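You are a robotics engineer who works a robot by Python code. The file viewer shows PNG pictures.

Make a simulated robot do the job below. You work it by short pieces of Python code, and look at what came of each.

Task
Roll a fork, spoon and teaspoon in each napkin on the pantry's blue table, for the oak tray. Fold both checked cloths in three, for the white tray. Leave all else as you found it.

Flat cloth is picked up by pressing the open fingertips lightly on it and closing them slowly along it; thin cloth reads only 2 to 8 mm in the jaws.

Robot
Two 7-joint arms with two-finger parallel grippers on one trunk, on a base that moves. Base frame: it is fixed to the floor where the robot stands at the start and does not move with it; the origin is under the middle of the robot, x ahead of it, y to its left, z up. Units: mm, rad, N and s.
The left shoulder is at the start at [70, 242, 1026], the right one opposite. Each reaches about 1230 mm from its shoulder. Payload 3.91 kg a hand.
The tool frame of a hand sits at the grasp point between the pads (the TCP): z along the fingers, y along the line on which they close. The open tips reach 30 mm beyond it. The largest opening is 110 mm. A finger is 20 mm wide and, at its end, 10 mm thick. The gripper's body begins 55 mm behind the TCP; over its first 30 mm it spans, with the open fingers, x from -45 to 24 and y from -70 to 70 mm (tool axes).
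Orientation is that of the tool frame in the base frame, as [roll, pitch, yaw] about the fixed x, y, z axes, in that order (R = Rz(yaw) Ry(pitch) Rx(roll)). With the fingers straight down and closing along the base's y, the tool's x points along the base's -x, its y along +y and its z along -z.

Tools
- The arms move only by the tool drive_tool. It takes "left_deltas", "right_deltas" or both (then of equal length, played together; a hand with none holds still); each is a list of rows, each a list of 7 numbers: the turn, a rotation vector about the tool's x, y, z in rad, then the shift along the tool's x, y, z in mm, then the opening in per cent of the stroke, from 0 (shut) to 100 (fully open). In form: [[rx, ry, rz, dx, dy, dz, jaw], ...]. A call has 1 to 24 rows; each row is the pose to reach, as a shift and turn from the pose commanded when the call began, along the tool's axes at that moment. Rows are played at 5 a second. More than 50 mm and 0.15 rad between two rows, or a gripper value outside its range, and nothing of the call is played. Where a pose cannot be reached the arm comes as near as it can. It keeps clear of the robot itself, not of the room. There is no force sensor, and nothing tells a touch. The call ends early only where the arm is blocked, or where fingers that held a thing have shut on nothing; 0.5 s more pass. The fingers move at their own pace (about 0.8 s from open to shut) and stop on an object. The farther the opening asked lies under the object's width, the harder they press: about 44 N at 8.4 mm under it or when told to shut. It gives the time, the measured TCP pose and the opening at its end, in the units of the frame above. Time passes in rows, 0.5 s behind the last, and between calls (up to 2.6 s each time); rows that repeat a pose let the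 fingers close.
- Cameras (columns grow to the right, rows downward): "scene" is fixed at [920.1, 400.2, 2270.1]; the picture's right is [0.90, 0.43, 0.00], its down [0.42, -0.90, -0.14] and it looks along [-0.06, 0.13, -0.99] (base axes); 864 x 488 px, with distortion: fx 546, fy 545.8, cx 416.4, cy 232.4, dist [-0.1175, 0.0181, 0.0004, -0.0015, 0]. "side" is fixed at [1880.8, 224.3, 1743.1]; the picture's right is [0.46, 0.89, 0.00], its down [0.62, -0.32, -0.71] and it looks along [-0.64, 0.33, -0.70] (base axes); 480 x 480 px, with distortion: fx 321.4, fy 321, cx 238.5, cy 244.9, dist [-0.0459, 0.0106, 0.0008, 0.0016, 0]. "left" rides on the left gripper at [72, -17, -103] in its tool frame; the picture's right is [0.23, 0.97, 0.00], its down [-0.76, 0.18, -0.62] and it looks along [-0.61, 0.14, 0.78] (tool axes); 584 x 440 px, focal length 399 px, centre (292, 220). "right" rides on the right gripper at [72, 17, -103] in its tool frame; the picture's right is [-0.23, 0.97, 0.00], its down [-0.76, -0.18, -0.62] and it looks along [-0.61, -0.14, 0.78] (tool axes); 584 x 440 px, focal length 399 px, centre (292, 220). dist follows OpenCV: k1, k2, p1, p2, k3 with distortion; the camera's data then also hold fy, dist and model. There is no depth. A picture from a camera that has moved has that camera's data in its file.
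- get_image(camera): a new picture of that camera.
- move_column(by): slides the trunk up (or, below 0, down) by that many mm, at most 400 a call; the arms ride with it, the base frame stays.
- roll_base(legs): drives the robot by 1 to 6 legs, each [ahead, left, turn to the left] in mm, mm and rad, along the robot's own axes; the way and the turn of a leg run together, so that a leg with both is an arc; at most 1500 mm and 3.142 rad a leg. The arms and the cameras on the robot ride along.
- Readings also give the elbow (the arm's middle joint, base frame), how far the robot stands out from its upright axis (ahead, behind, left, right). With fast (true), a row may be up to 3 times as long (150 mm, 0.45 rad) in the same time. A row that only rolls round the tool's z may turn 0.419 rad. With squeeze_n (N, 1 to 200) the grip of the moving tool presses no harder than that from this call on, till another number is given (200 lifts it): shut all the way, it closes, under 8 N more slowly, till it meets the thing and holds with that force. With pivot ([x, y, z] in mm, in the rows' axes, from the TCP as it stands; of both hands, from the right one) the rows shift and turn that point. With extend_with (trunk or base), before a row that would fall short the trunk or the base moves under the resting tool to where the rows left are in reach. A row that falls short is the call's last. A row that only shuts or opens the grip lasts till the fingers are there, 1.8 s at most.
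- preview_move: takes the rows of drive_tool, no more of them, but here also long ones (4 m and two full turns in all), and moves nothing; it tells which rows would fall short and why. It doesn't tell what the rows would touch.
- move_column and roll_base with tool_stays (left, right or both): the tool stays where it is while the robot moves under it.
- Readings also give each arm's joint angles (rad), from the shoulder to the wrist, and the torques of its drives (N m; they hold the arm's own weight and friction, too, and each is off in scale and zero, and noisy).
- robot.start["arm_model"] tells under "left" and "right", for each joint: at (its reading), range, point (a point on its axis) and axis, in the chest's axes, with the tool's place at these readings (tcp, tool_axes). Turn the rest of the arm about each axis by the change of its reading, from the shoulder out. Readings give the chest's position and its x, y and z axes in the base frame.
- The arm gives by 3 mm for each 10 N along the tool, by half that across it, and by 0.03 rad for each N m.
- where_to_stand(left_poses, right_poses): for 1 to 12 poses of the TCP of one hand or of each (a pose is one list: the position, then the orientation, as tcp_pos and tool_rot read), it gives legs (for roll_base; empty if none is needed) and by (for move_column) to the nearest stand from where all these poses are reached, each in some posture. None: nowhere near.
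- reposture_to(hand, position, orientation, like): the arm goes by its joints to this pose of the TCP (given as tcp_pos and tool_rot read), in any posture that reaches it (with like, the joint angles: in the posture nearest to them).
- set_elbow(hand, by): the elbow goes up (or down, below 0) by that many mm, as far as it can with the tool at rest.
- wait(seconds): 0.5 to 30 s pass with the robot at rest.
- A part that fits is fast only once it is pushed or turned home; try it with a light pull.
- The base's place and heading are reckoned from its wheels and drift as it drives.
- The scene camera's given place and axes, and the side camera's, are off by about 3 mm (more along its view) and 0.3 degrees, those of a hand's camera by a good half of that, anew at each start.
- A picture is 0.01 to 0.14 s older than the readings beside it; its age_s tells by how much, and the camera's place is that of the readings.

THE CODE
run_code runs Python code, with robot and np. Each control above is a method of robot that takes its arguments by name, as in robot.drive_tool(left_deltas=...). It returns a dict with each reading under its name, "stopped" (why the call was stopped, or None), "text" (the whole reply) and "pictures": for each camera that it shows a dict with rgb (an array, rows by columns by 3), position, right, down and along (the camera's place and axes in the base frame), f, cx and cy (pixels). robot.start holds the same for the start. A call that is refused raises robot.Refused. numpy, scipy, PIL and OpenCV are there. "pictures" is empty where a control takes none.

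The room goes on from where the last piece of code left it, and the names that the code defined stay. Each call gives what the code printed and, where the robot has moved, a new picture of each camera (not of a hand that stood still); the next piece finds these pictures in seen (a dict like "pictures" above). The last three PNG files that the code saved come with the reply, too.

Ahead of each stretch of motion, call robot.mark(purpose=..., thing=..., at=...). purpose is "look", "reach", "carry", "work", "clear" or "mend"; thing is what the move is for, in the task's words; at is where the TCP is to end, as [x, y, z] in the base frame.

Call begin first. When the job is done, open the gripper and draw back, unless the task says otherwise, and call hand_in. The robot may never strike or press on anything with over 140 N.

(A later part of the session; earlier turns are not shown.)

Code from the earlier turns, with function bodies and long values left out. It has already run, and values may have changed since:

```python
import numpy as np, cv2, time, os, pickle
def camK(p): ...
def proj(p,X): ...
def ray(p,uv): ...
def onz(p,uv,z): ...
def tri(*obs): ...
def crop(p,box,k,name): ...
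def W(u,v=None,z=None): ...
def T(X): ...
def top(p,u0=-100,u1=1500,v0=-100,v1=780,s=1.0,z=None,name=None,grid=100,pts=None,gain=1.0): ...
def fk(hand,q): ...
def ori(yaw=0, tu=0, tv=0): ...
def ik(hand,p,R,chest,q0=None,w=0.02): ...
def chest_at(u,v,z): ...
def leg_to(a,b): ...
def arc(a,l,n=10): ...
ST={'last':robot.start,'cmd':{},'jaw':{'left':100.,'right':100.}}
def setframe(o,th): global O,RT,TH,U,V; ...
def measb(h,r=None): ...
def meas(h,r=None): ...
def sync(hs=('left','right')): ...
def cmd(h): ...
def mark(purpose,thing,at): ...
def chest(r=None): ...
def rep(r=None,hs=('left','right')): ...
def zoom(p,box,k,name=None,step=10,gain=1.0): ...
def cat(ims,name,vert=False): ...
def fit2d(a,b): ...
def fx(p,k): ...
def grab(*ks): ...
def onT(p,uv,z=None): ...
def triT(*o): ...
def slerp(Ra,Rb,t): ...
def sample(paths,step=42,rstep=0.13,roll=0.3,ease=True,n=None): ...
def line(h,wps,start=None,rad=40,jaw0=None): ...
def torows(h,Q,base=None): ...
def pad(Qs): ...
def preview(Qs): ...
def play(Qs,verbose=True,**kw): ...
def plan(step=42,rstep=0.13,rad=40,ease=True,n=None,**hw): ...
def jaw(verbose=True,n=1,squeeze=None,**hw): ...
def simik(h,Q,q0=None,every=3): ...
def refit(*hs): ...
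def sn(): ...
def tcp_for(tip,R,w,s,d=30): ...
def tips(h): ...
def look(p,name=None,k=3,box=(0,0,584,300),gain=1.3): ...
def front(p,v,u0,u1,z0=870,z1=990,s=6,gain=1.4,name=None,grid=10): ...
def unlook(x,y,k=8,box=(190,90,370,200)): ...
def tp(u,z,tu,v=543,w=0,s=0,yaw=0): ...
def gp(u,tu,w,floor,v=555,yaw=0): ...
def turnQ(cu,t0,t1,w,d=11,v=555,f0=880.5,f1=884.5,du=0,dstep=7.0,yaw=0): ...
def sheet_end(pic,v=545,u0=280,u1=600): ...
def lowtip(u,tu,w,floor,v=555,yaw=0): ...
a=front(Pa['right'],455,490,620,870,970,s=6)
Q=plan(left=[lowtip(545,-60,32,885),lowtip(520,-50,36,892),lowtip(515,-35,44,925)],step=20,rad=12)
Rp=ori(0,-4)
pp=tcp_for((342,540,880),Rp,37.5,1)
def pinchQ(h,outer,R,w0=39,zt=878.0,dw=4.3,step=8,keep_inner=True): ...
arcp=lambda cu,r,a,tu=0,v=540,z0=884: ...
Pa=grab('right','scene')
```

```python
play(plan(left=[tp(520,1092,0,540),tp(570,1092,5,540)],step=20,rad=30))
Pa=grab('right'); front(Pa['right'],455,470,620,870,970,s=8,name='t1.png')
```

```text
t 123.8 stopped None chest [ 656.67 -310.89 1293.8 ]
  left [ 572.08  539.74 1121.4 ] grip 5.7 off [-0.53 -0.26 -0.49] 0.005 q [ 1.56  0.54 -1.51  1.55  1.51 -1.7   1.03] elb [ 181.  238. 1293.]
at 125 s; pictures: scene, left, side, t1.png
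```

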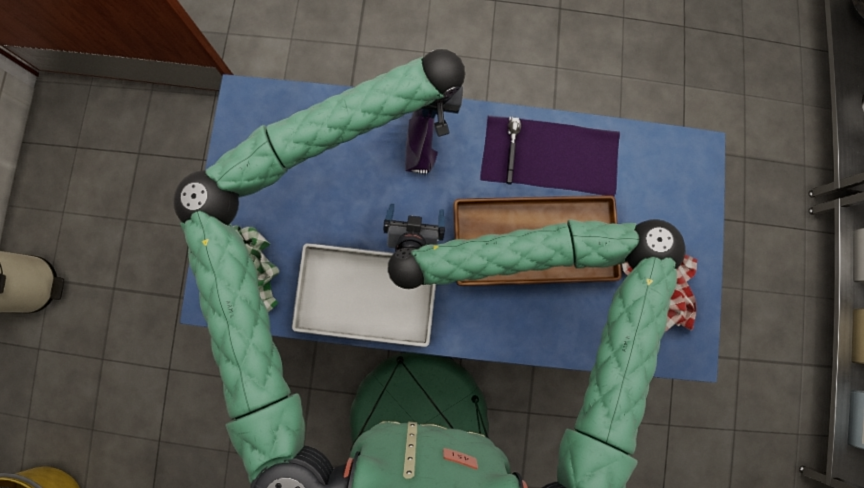

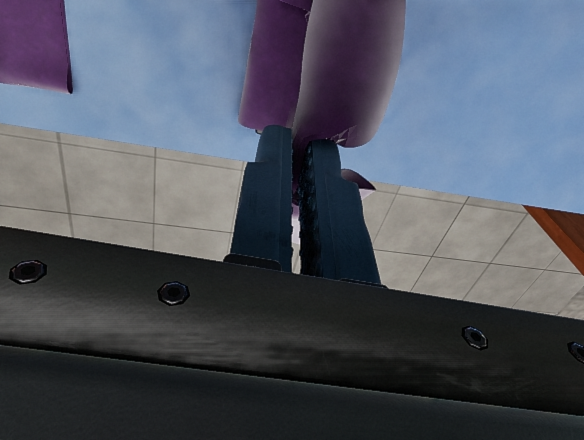

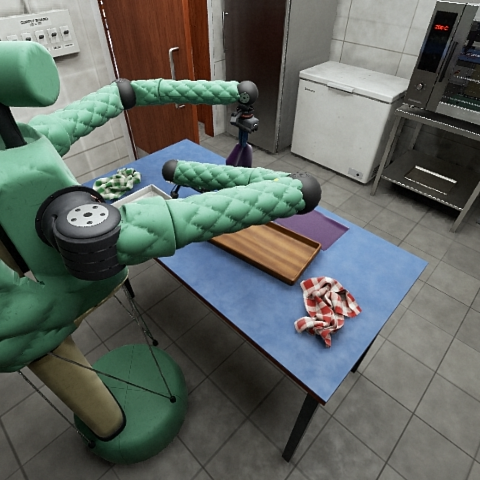

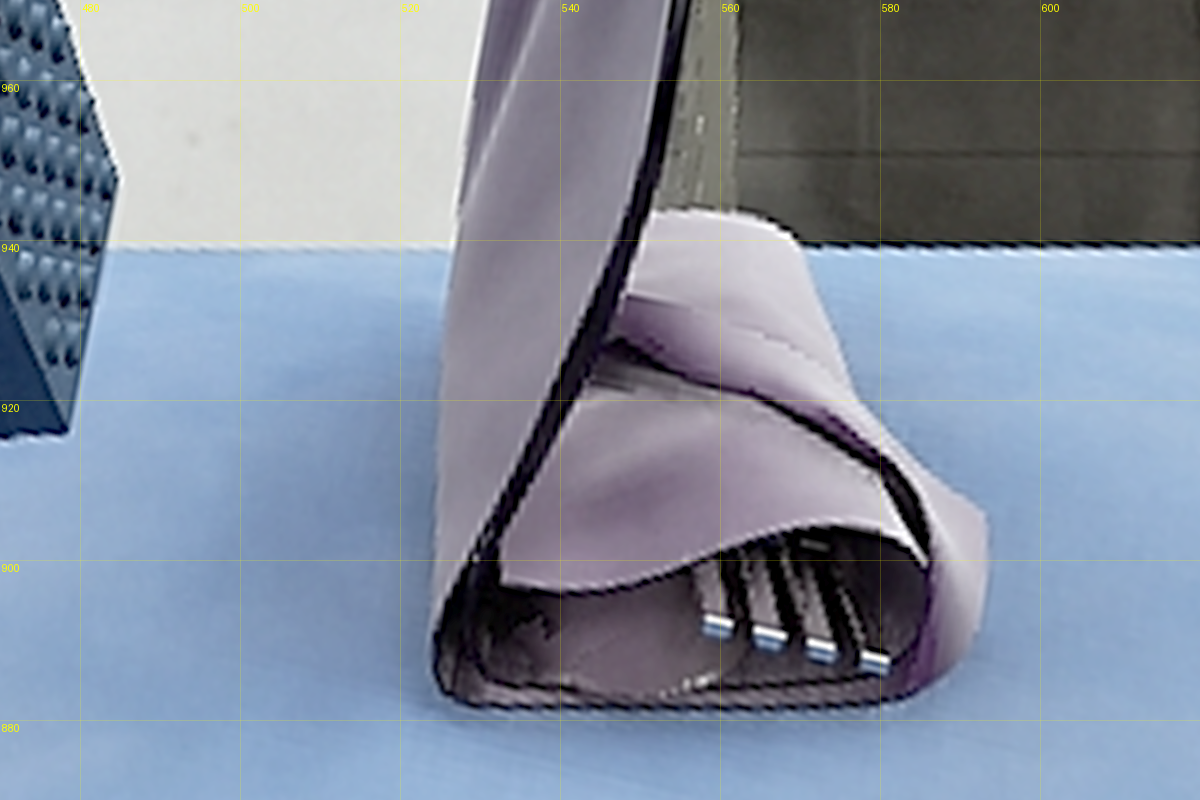

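```python
def endp(u,v,w,lean=48,floor=881.5):
    R=ori(0,0,-lean); return (tcp_for((u,v,floor+10*np.sin(np.radians(lean))),R,0,0),R,w)
g=endp(556,482,86)
mark('work','napkin roll',g[0])
Q=plan(right=[(g[0]+[0,-45,18],g[1],88),g],step=22,rad=20)['right']
Q+=[endp(556,482,w) for w in (78,70,63,56,50,45,42,42)]
preview({'right':Q}); play({'right':Q},squeeze_n=8)
Pa=grab('right'); cat([look(Pa['right'],None,k=3,box=(120,0,480,290)),front(Pa['right'],455,500,610,870,960,s=7)],'t1.png')
```

```text
every row is in reach
t 131.1 stopped None chest [ 656.01 -310.64 1294.  ]
  right [556.37 459.14 909.1 ] grip 41.3 off [ 0.37 -0.56  0.09] 0.006 q [ 1.41  0.29 -1.87  1.79  0.46 -1.36  1.77] elb [1030.  257. 1198.]
at 132 s; pictures: scene, right, side, t1.png
```

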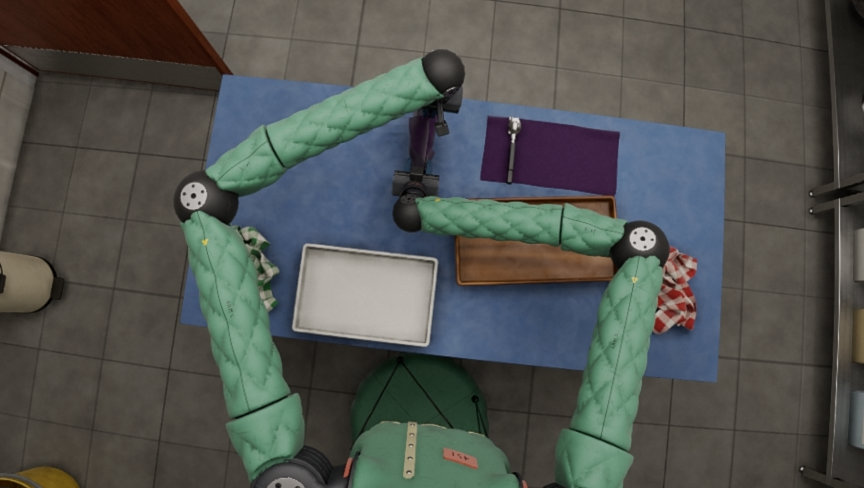

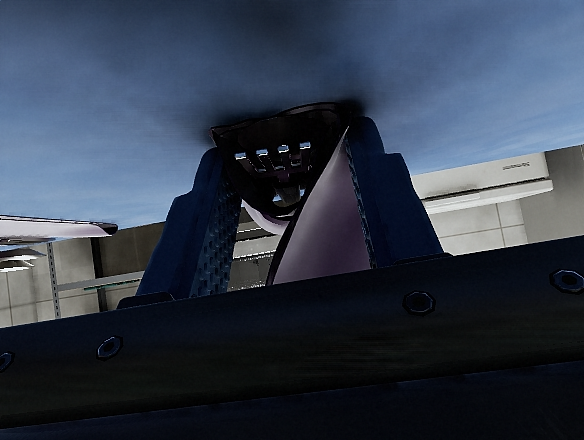

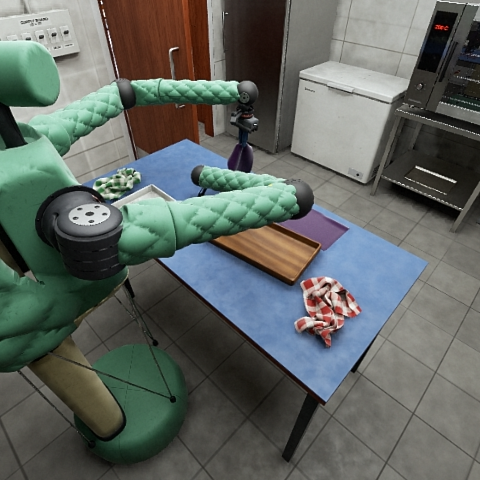

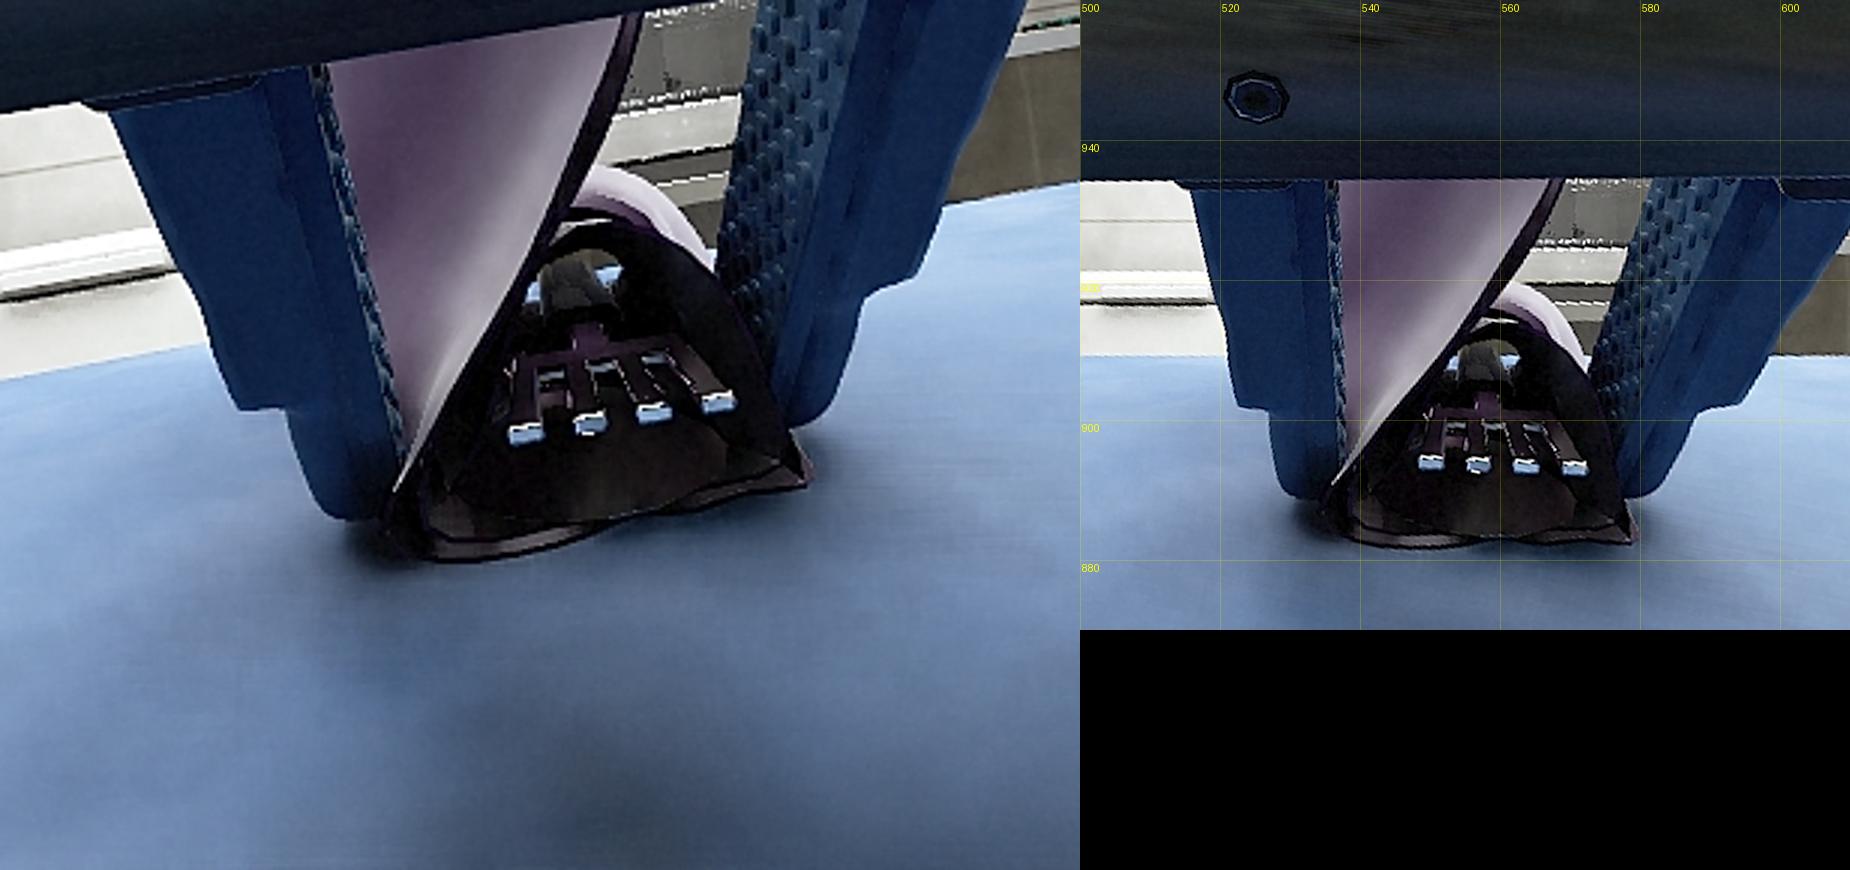

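```python
mark('work','napkin',tp(715,905,15,540)[0])
play(plan(left=[arcp(540,204,110,8,z0=892),arcp(540,203,128,12,z0=892)],step=22,rad=30),verbose=False)
Pa=grab('right'); a=front(Pa['right'],455,500,620,870,950,s=7)
Qr=[endp(556,482,w) for w in (52,64,70)]
Qr+=sample({'right':line('right',[(endp(556,430,70)[0]+[0,0,12],None,90),((570,335,975),ori(0,0,-45),110)],start=Qr[-1])},step=30)['right']
Ql=[(*cmd('left'),0)]*4+plan(left=[arcp(542,198,148,15,z0=895),tp(722,935,15,540),tp(718,903,15,540)],step=22,rad=30)['left']
play({'left':Ql,'right':Qr})
Pa=grab('right','scene'); cat([a,front(Pa['right'],455,500,760,870,970,s=6)],'t1.png',True)
top(Pa['scene'],480,830,430,660,s=4,z=900,grid=20,name='t2.png',gain=1.8)
```

```text
t 137.5 stopped None chest [ 658.   -310.74 1294.5 ]
  left [725.37 539.15 932.4 ] grip 5.5 off [-0.39 -0.85  0.42] 0.003 q [ 1.42  0.22 -1.67  1.31  1.34 -1.64  1.13] elb [ 346.  281. 1213.]
  right [570.16 334.64 974.7 ] grip 110.0 off [ 0.16 -0.36 -0.3 ] 0.006 q [ 1.45  0.33 -1.83  2.09  0.54 -1.58  1.86] elb [1054.  255. 1224.]
at 138 s; pictures: scene, right, left, side, t1.png, t2.png
```

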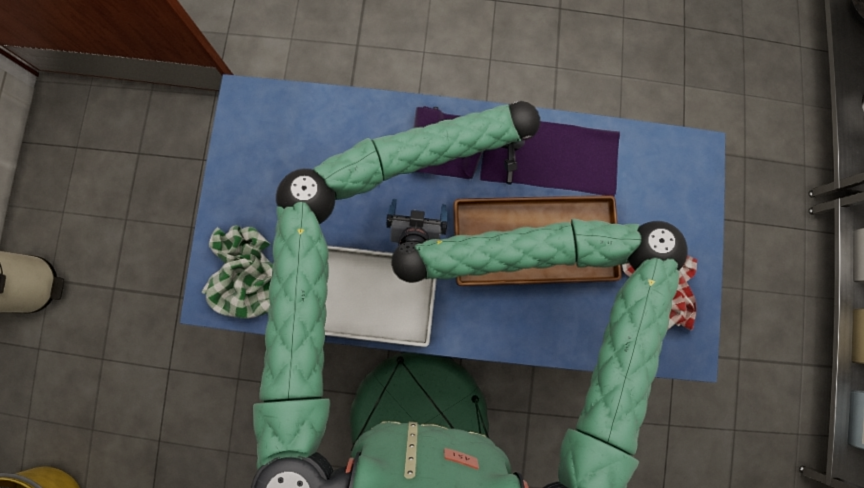

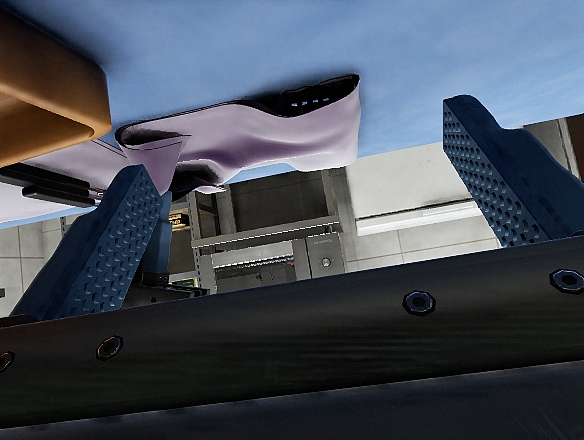

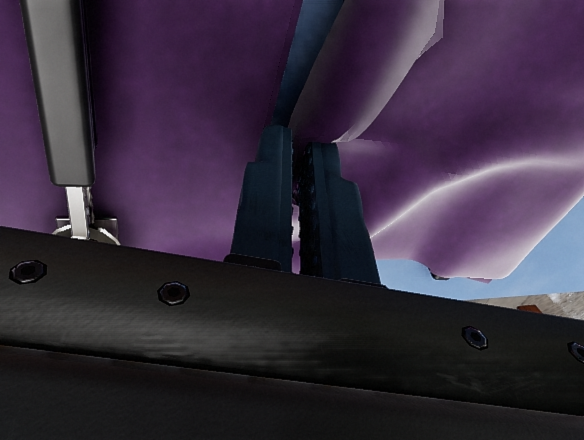

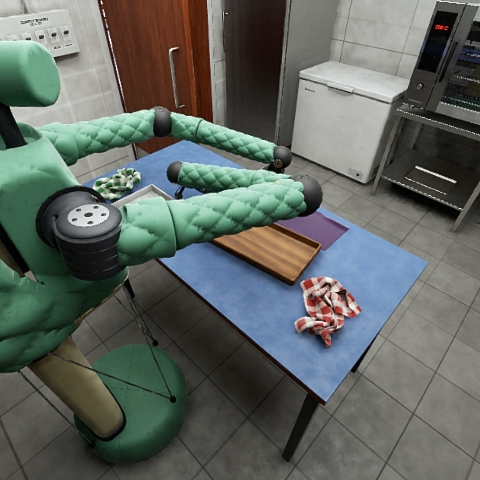

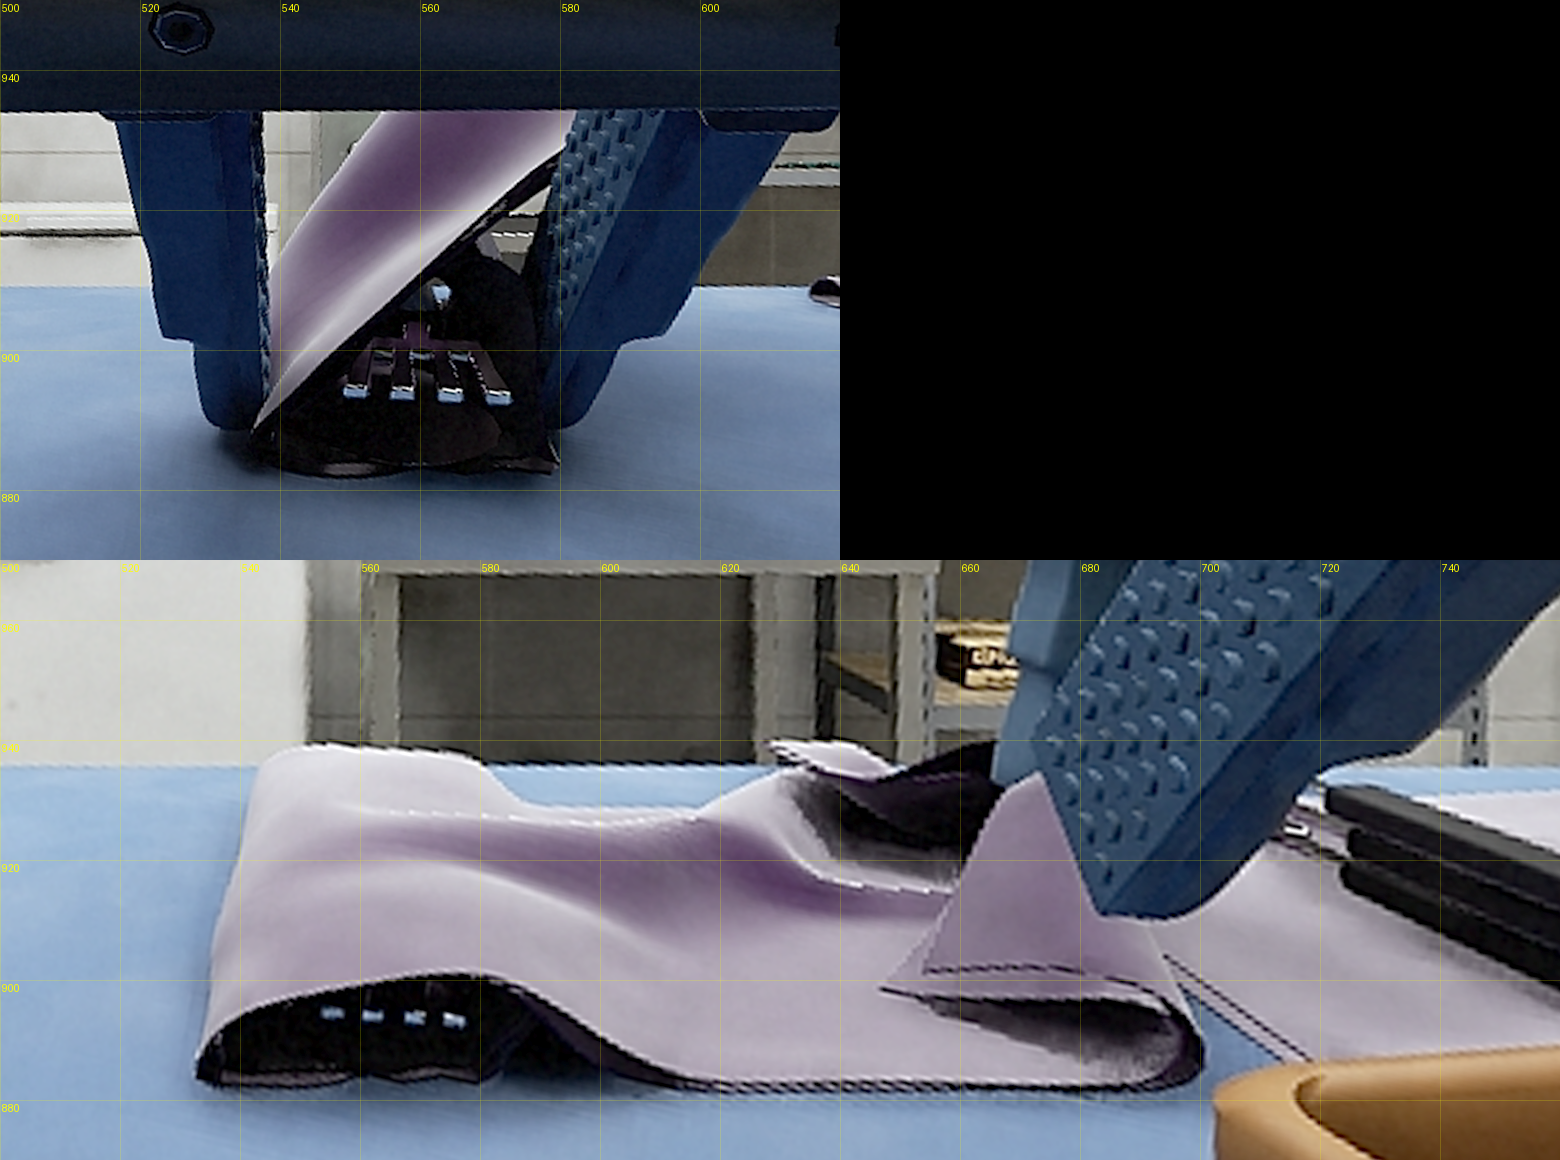

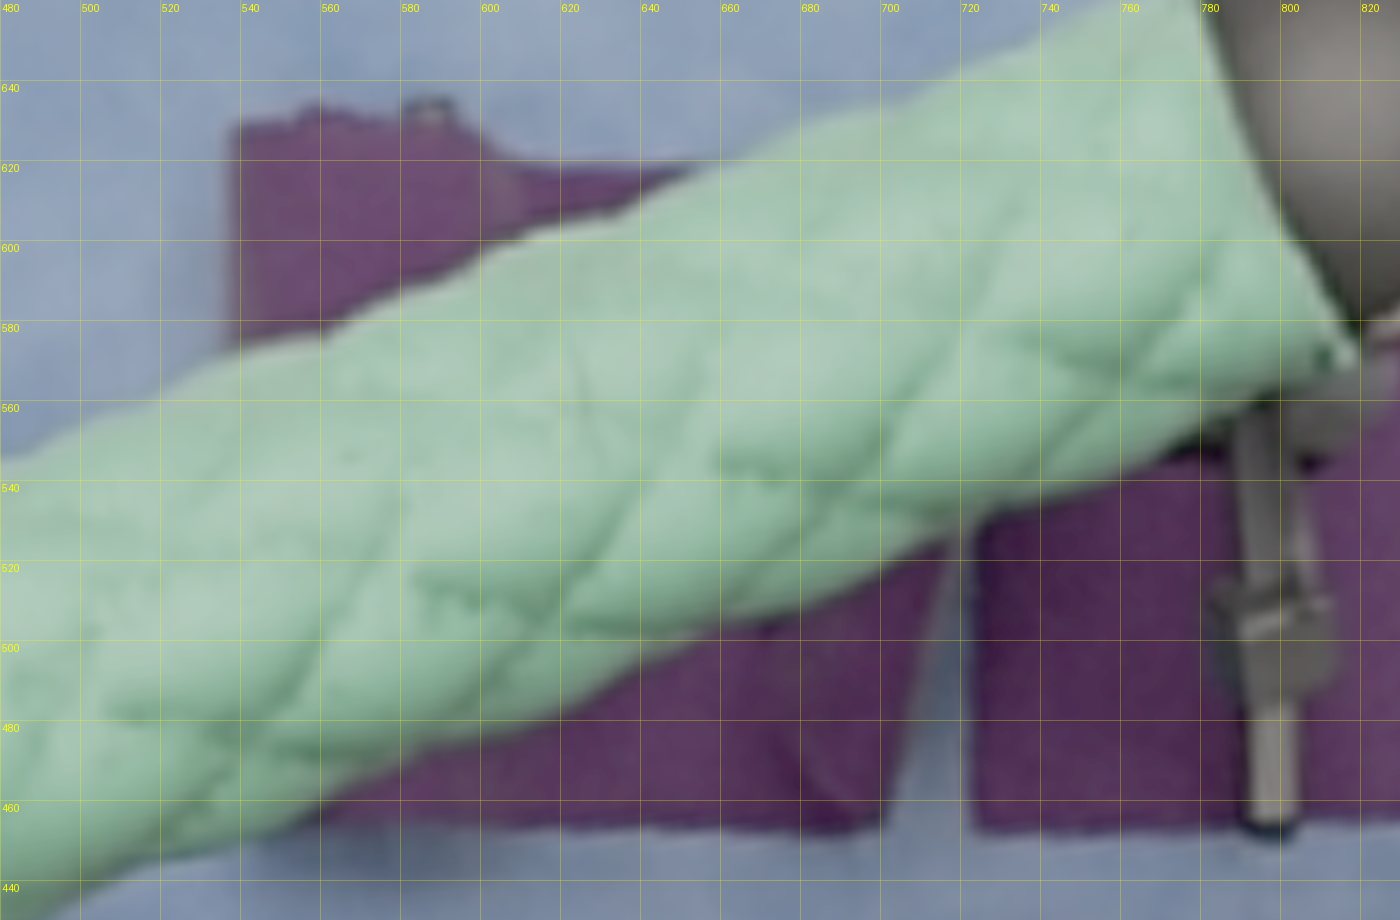

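```python
mark('clear','napkin',tp(715,950,10,540)[0])
jaw(left=22,verbose=False)
g=gp(565,0,80,880.5,v=555)
mark('reach','napkin roll',g[0])
play(plan(left=[(*tp(712,955,8,540),40),(g[0]+[0,0,60],g[1],80)],step=35,rad=25)); refit('left')
Pa=grab('right','left'); front(Pa['right'],455,500,760,870,970,s=6,name='t1.png')
top(Pa['left'],480,720,470,660,s=5,z=895,grid=20,name='t2.png',gain=1.5)
```

```text
t 140.9 stopped None chest [ 656.15 -311.12 1294.7 ]
  left [564.47 555.08 970.5 ] grip 79.6 off [-0.53  0.08  0.  ] 0.006 q [ 1.41  0.55 -1.56  1.49  1.43 -1.48  0.96] elb [ 178.  230. 1218.]
at 141 s; pictures: scene, left, side, t1.png, t2.png
```

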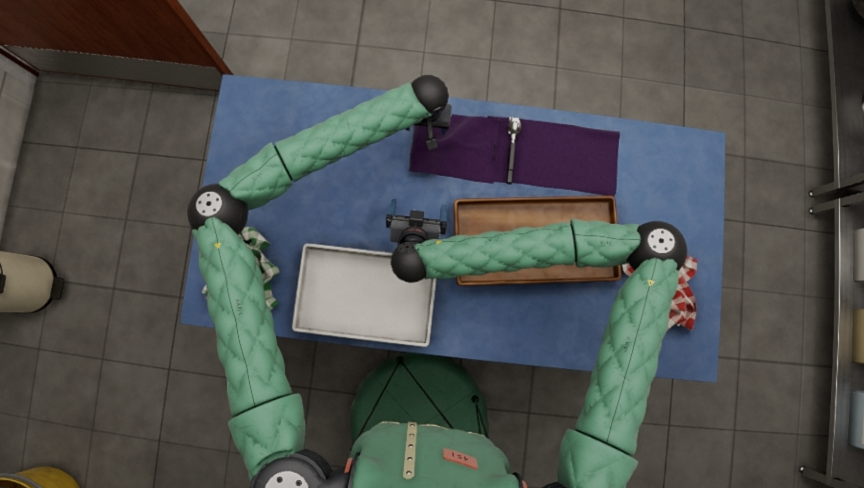

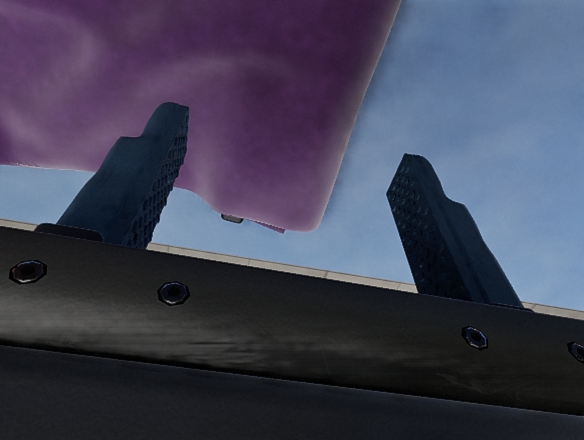

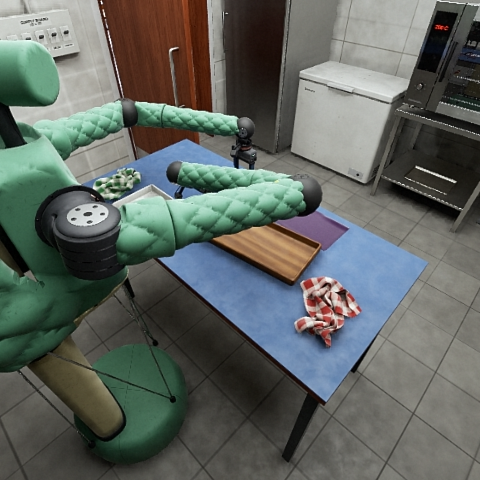

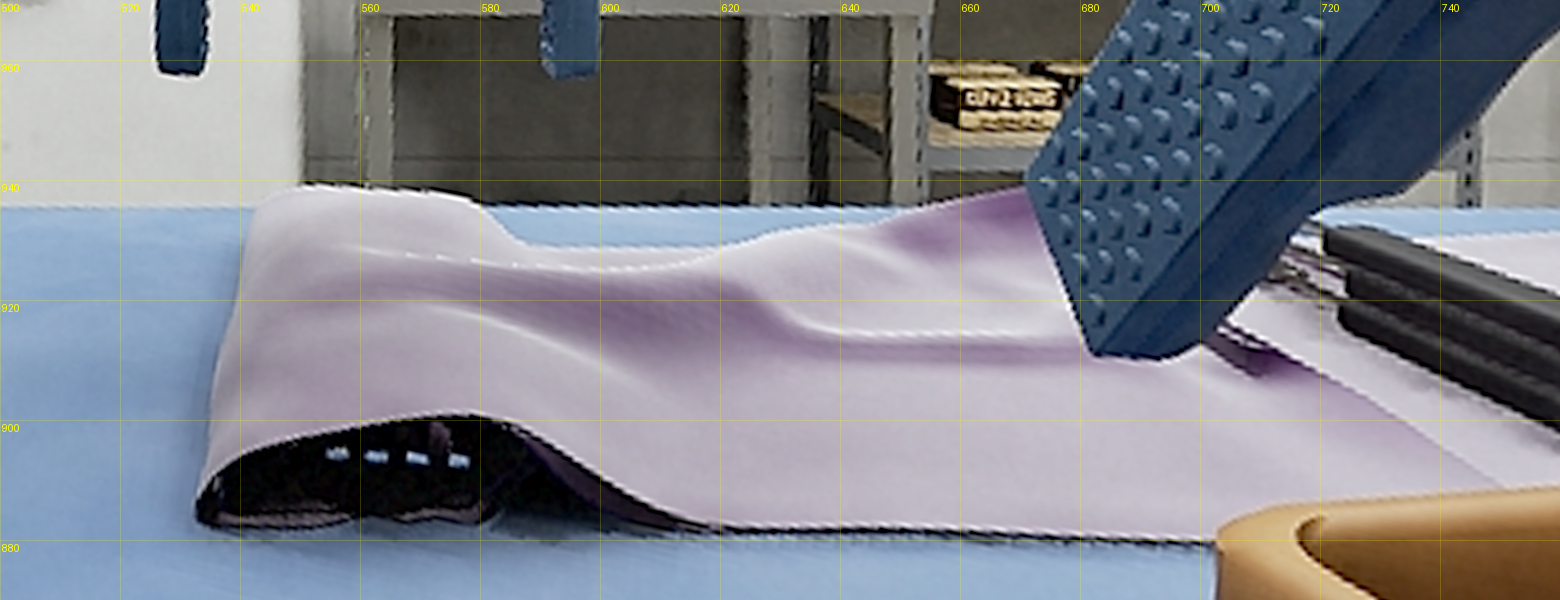

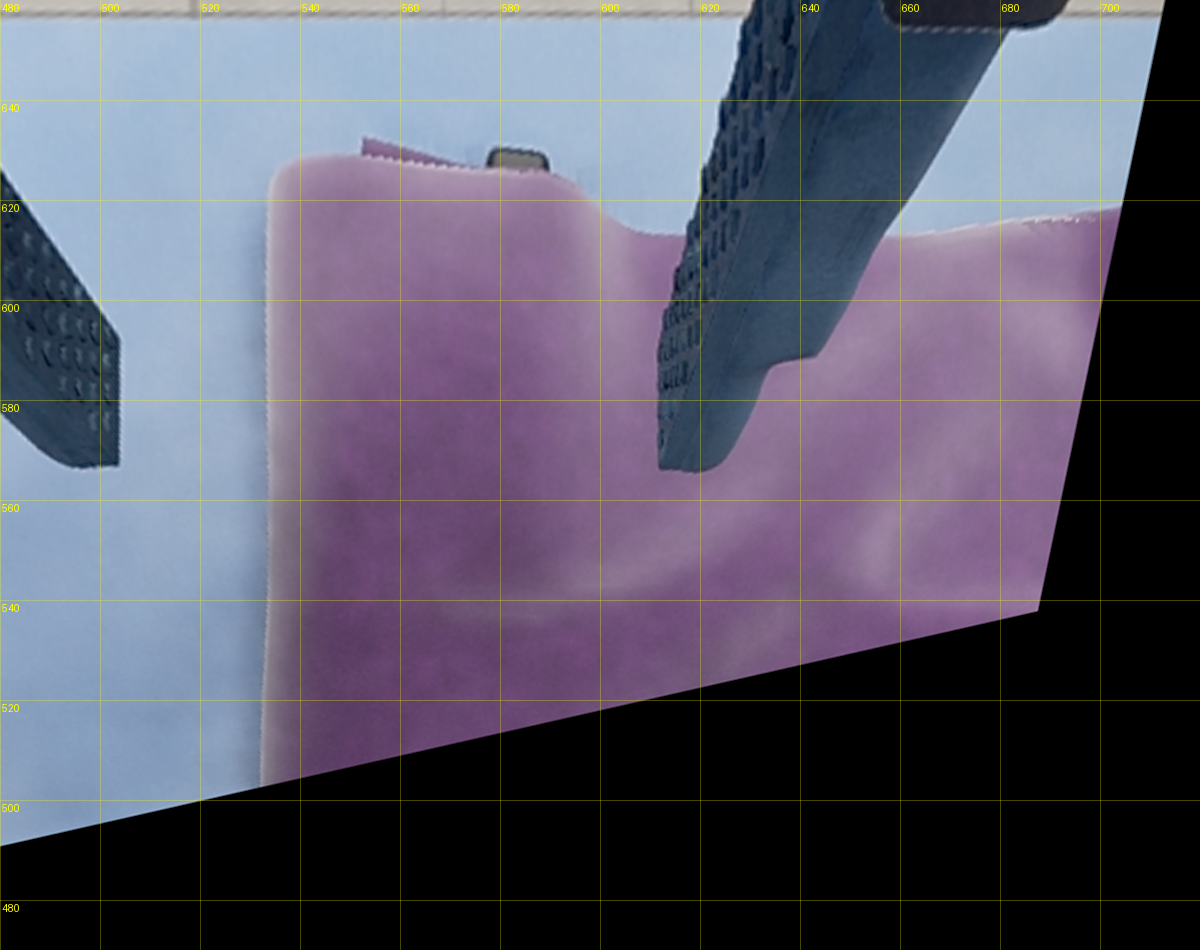

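```python
g=gp(566,0,78,882.5,v=565)
Q=plan(left=[g],step=22)['left']+[gp(566,0,w,882.5,v=565) for w in (70,62,54,46,40,34,34)]
play({'left':Q},squeeze_n=10)
Pa=grab('right'); a=front(Pa['right'],455,500,660,870,970,s=6)
mark('carry','napkin roll',gp(440,0,34,883,v=565)[0])
play(plan(left=[gp(560,0,34,885,v=565),gp(446,0,34,885,v=565),gp(440,0,34,882.5,v=565)],right=[((470,335,975),None)],step=25,rad=5),verbose=False)
mark('clear','napkin roll',gp(440,0,60,950,v=565)[0])
Q=[gp(440,0,w,883.5,v=565) for w in (42,50,56)]
Rp=ori(0,4); pp=tcp_for((640,540,880),Rp,39,-1)
Q+=sample({'left':line('left',[gp(440,0,58,945,v=565),(pp+[0,0,60],Rp,39)],start=Q[-1],rad=25)},step=35)['left']
play({'left':Q}); refit('left','right')
Pa=grab('right','left'); cat([a,front(Pa['right'],455,390,670,870,970,s=6)],'t1.png',True)
top(Pa['left'],480,740,470,660,s=4,z=883,grid=20,name='t2.png',gain=1.3)
```

```text
t 145.8 stopped None chest [ 656.06 -311.09 1295.1 ]
  left [565.45 564.   912.7 ] grip 39.0 off [-0.55 -1.    0.2 ] 0.006 q [ 1.35  0.52 -1.57  1.43  1.39 -1.42  0.93] elb [ 190.  230. 1188.]
STOPPED stopped in row 6 (left hand): the held thing left the tool; the commanded pose is now the measured one
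t 147.2 stopped stopped in row 6 (left hand): the held thing left the tool; the commanded pose is now the measured one chest [ 653.93 -311.36 1294.  ]
  left [491.13 564.23 915.  ] grip 33.8 off [51.13 -0.77  2.5 ] 0.005 q [ 1.35  0.62 -1.57  1.46  1.4  -1.42  0.87] elb [ 141.  206. 1195.]
  right [515.45 335.34 973.9 ] grip 110.0 off [45.45  0.34 -1.1 ] 0.005 q [ 1.44  0.23 -1.81  2.02  0.56 -1.6   1.86] elb [1003.  266. 1216.]
Traceback (most recent call last):
  File "code43", line 7, in <module>
    play(plan(left=[gp(560,0,34,885,v=565),gp(446,0,34,885,v=565),gp(440,0,34,882.5,v=565)],right=[((470,335,975),None)],step=25,rad=5),verbose=False)
    ~~~~^^^^^^^^^^^^^^^^^^^^^^^^^^^^^^^^^^^^^^^^^^^^^^^^^^^^^^^^^^^^^^^^^^^^^^^^^^^^^^^^^^^^^^^^^^^^^^^^^^^^^^^^^^^^^^^^^^^^^^^^^^^^^^^^^^^^^^^^^^^^^^
RuntimeError: stopped in row 6 (left hand): the held thing left the tool; the commanded pose is now the measured one
at 147 s; pictures: scene, right, left, side
```

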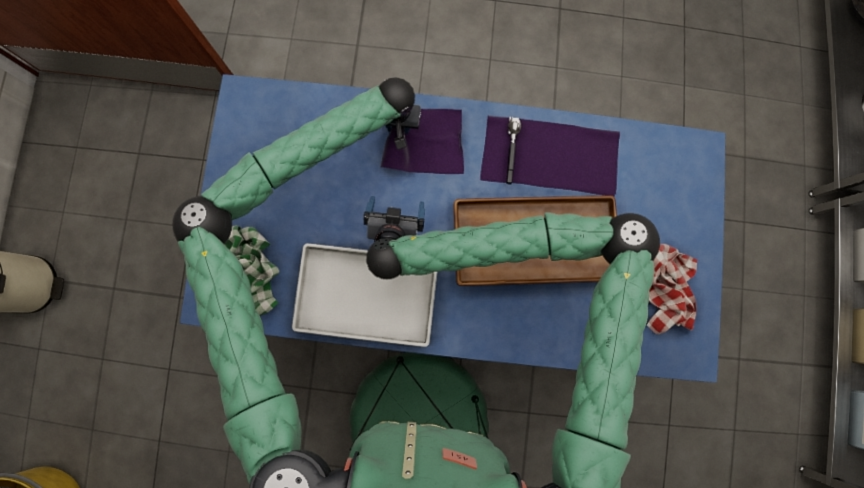

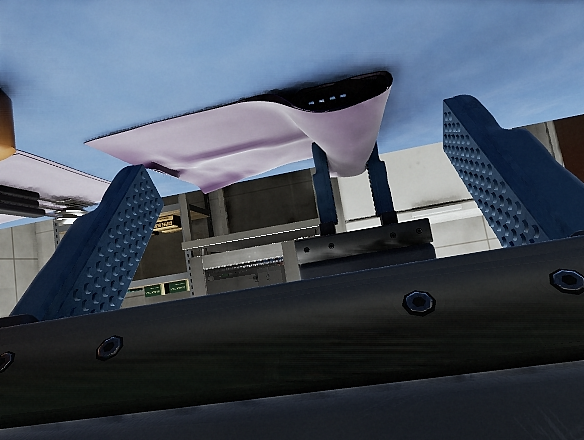

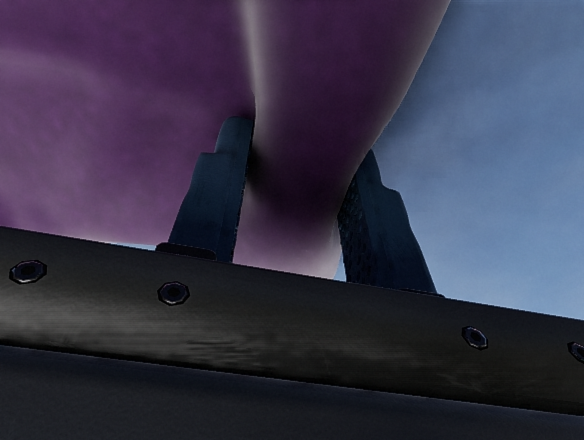

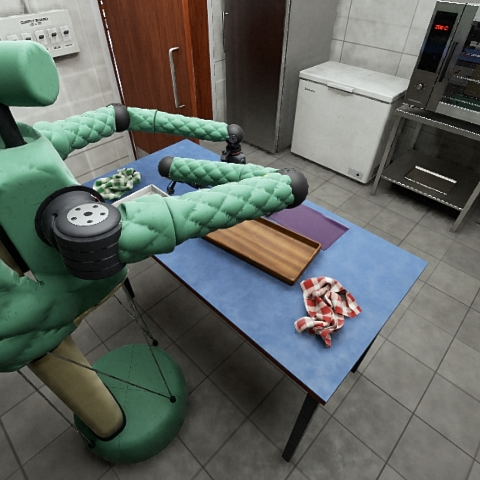

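```python
ST['smp']={'left':[],'right':[]}; ST['jaw']['left']=34/1.1
Pa=sn(); a=front(Pa['right'],455,430,710,870,970,s=6)
mark('clear','napkin roll',gp(491,0,60,950,v=565)[0])
Q=[gp(491,0,w,884.5,v=564) for w in (41,48,54)]
Rp=ori(0,4); pp=tcp_for((670,540,880),Rp,39,-1)
Q+=sample({'left':line('left',[gp(491,0,56,945,v=564),(pp+[0,0,60],Rp,39),(pp+[0,0,25],)],start=Q[-1],rad=25)},step=35)['left']
play({'left':Q}); refit('left')
Pa=grab('right','left'); cat([a,front(Pa['right'],455,430,710,870,970,s=6)],'t1.png',True)
top(Pa['left'],540,760,470,660,s=4,z=883,grid=20,name='t2.png',gain=1.3)
```

```text
t 150.4 stopped None chest [ 656.73 -311.01 1293.8 ]
  left [653.67 540.11 936.8 ] grip 38.5 off [1.03 0.11 0.51] 0.003 q [ 1.39  0.4  -1.6   1.44  1.37 -1.51  1.07] elb [ 251.  257. 1201.]
at 150 s; pictures: scene, left, side, t1.png, t2.png
```

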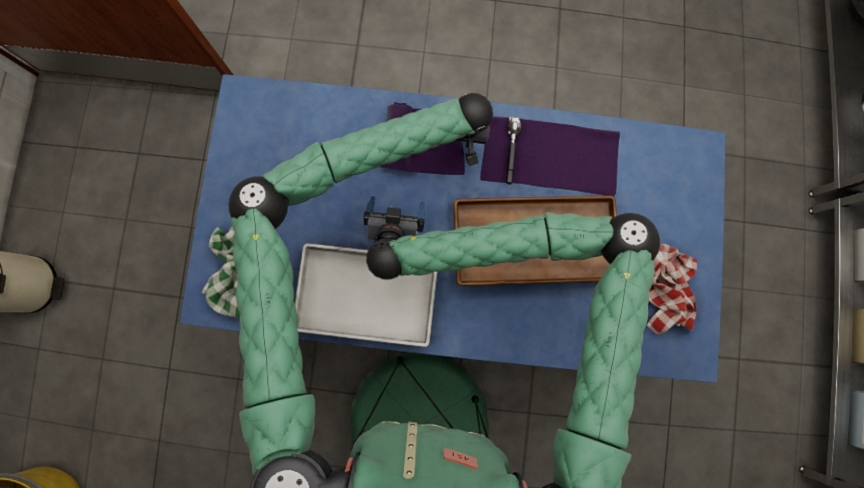

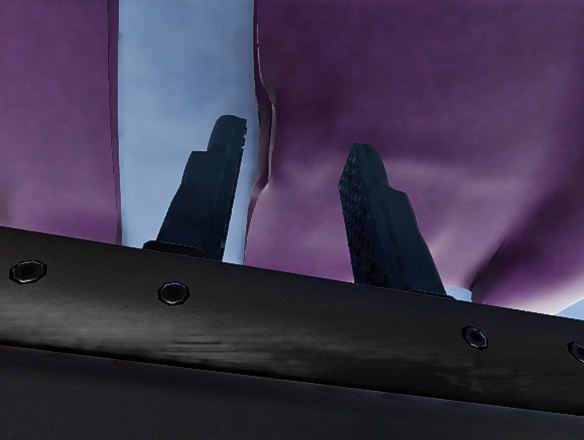

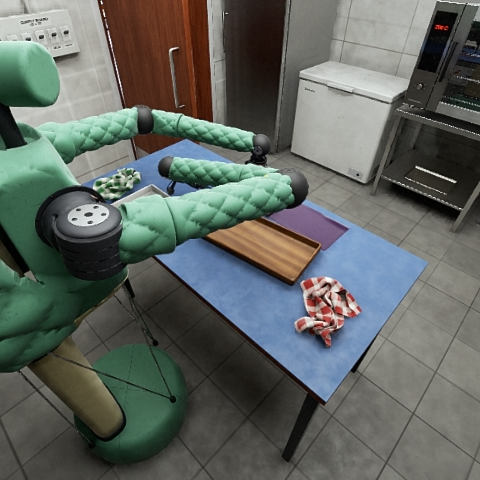

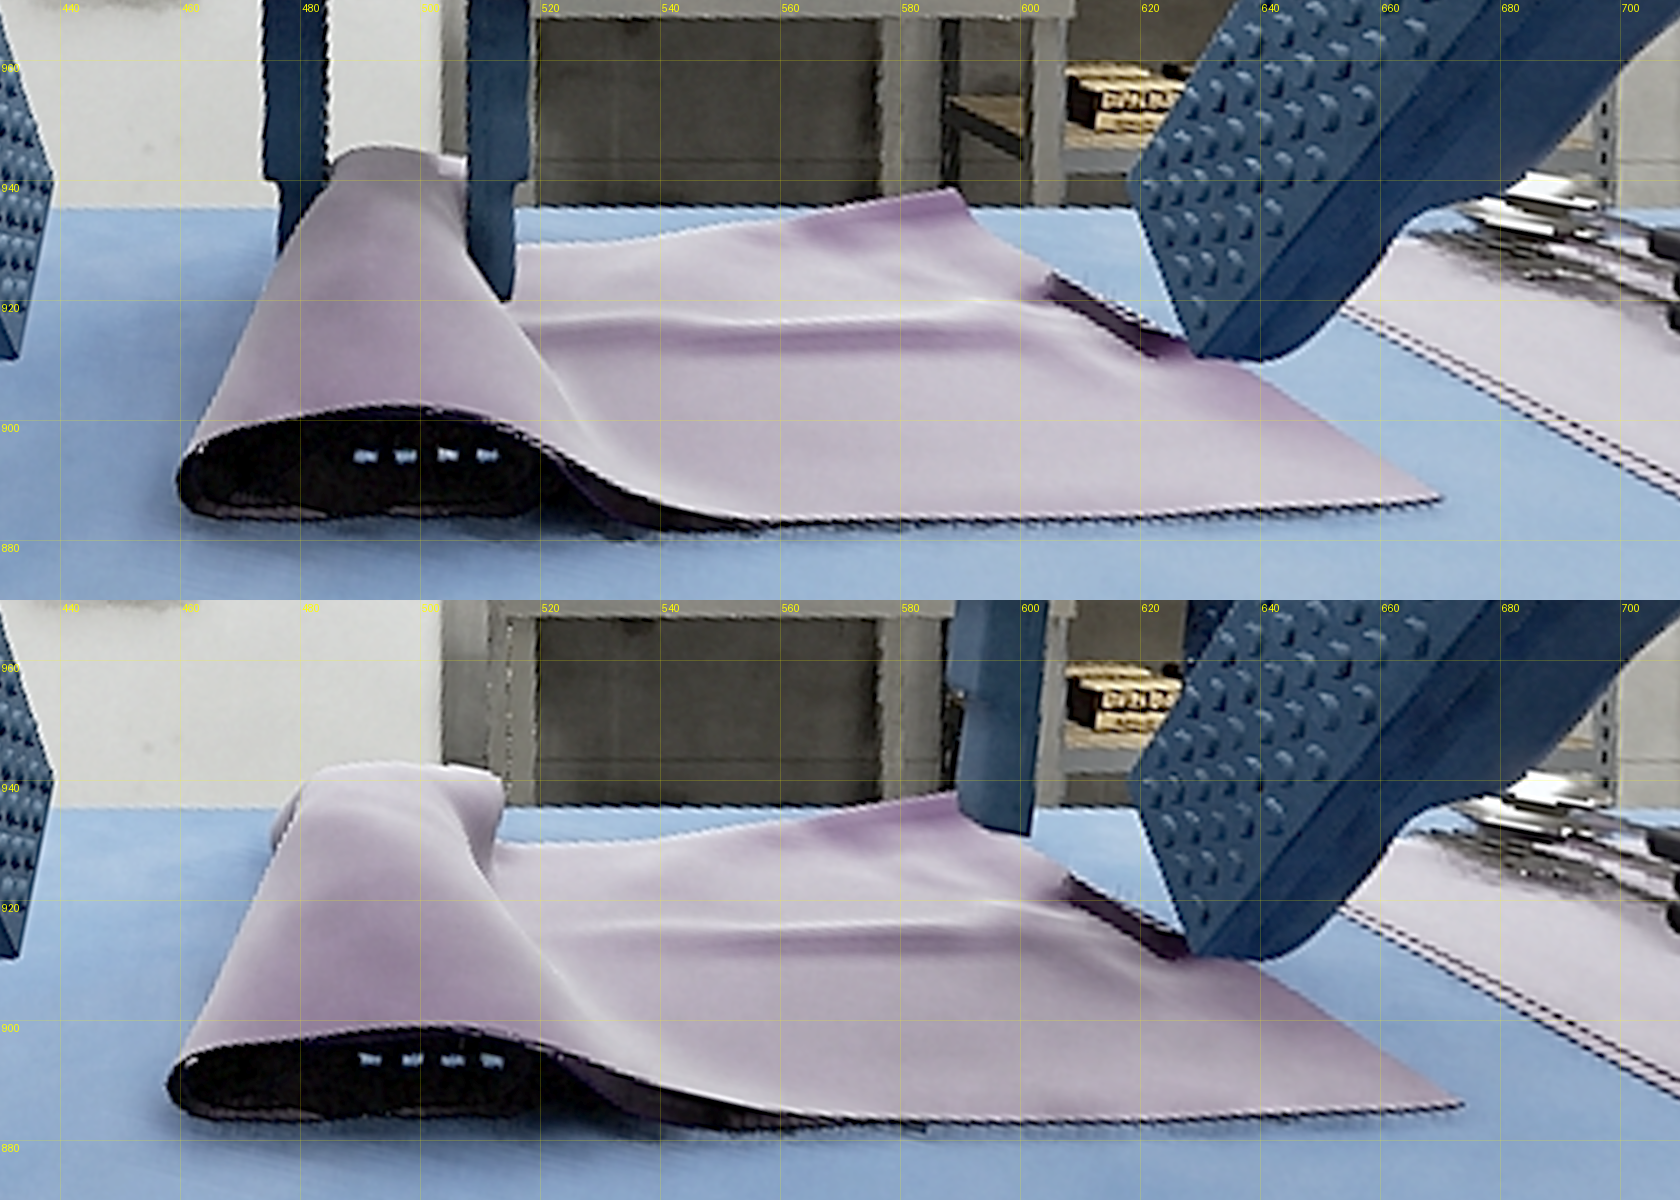

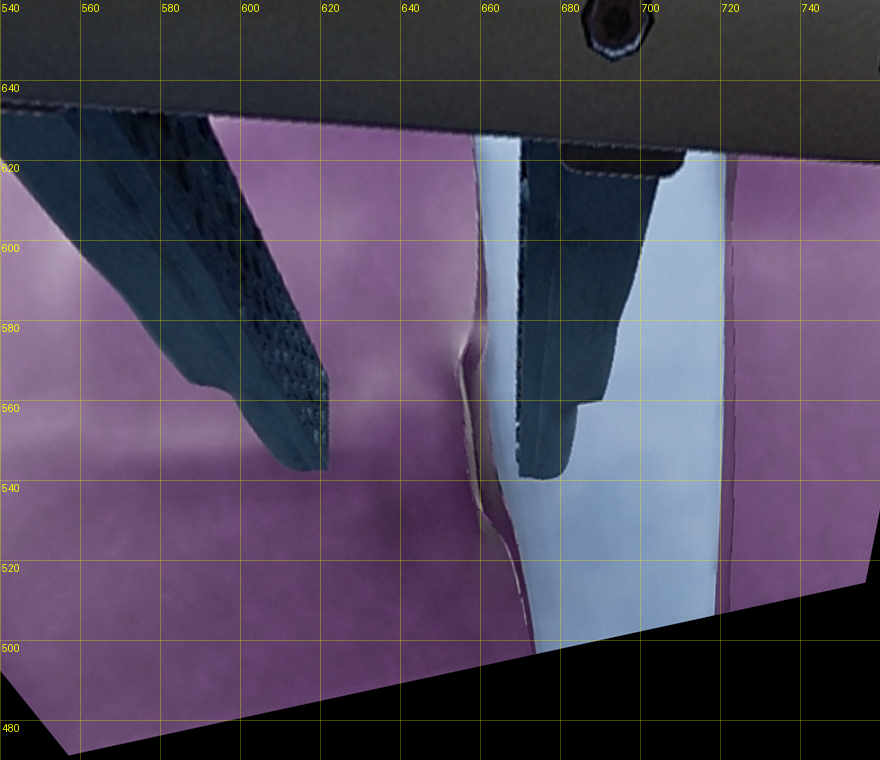

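```python
mark('reach','napkin',tcp_for((671,540,880),Rp,39,-1))
play({'left':pinchQ('left',(671.5,540),Rp,w0=38.5)},squeeze_n=25); print(tips('left'))
mark('work','napkin',tp(470,1072,0,540)[0])
play(plan(left=[tp(636,915,4,540),arcp(470,180,150,4,z0=890),arcp(470,188,125,2,z0=888),arcp(470,192,100,0,z0=886),arcp(470,192,85,-5,z0=886)],step=25,rad=30))
Pa=grab('right'); front(Pa['right'],455,430,570,870,970,s=9,name='t1.png',gain=1.8)
```

```text
t 154.3 stopped None chest [ 656.33 -311.51 1293.8 ]
  left [639.93 539.9  910.5 ] grip 2.6 off [-1.93 -0.1   1.3 ] 0.004 q [ 1.36  0.41 -1.6   1.43  1.35 -1.49  1.06] elb [ 244.  252. 1186.]
(array([636.64, 539.9 , 880.65]), array([639.23, 539.9 , 880.48]))
t 158.2 stopped None chest [ 654.18 -311.56 1293.2 ]
  left [ 449.82  539.1  1106.  ] grip 2.6 off [-0.83 -0.9  -1.16] 0.002 q [ 1.5   0.76 -1.44  1.61  1.57 -1.58  0.87] elb [  81.  175. 1268.]
at 158 s; pictures: scene, left, side, t1.png
```

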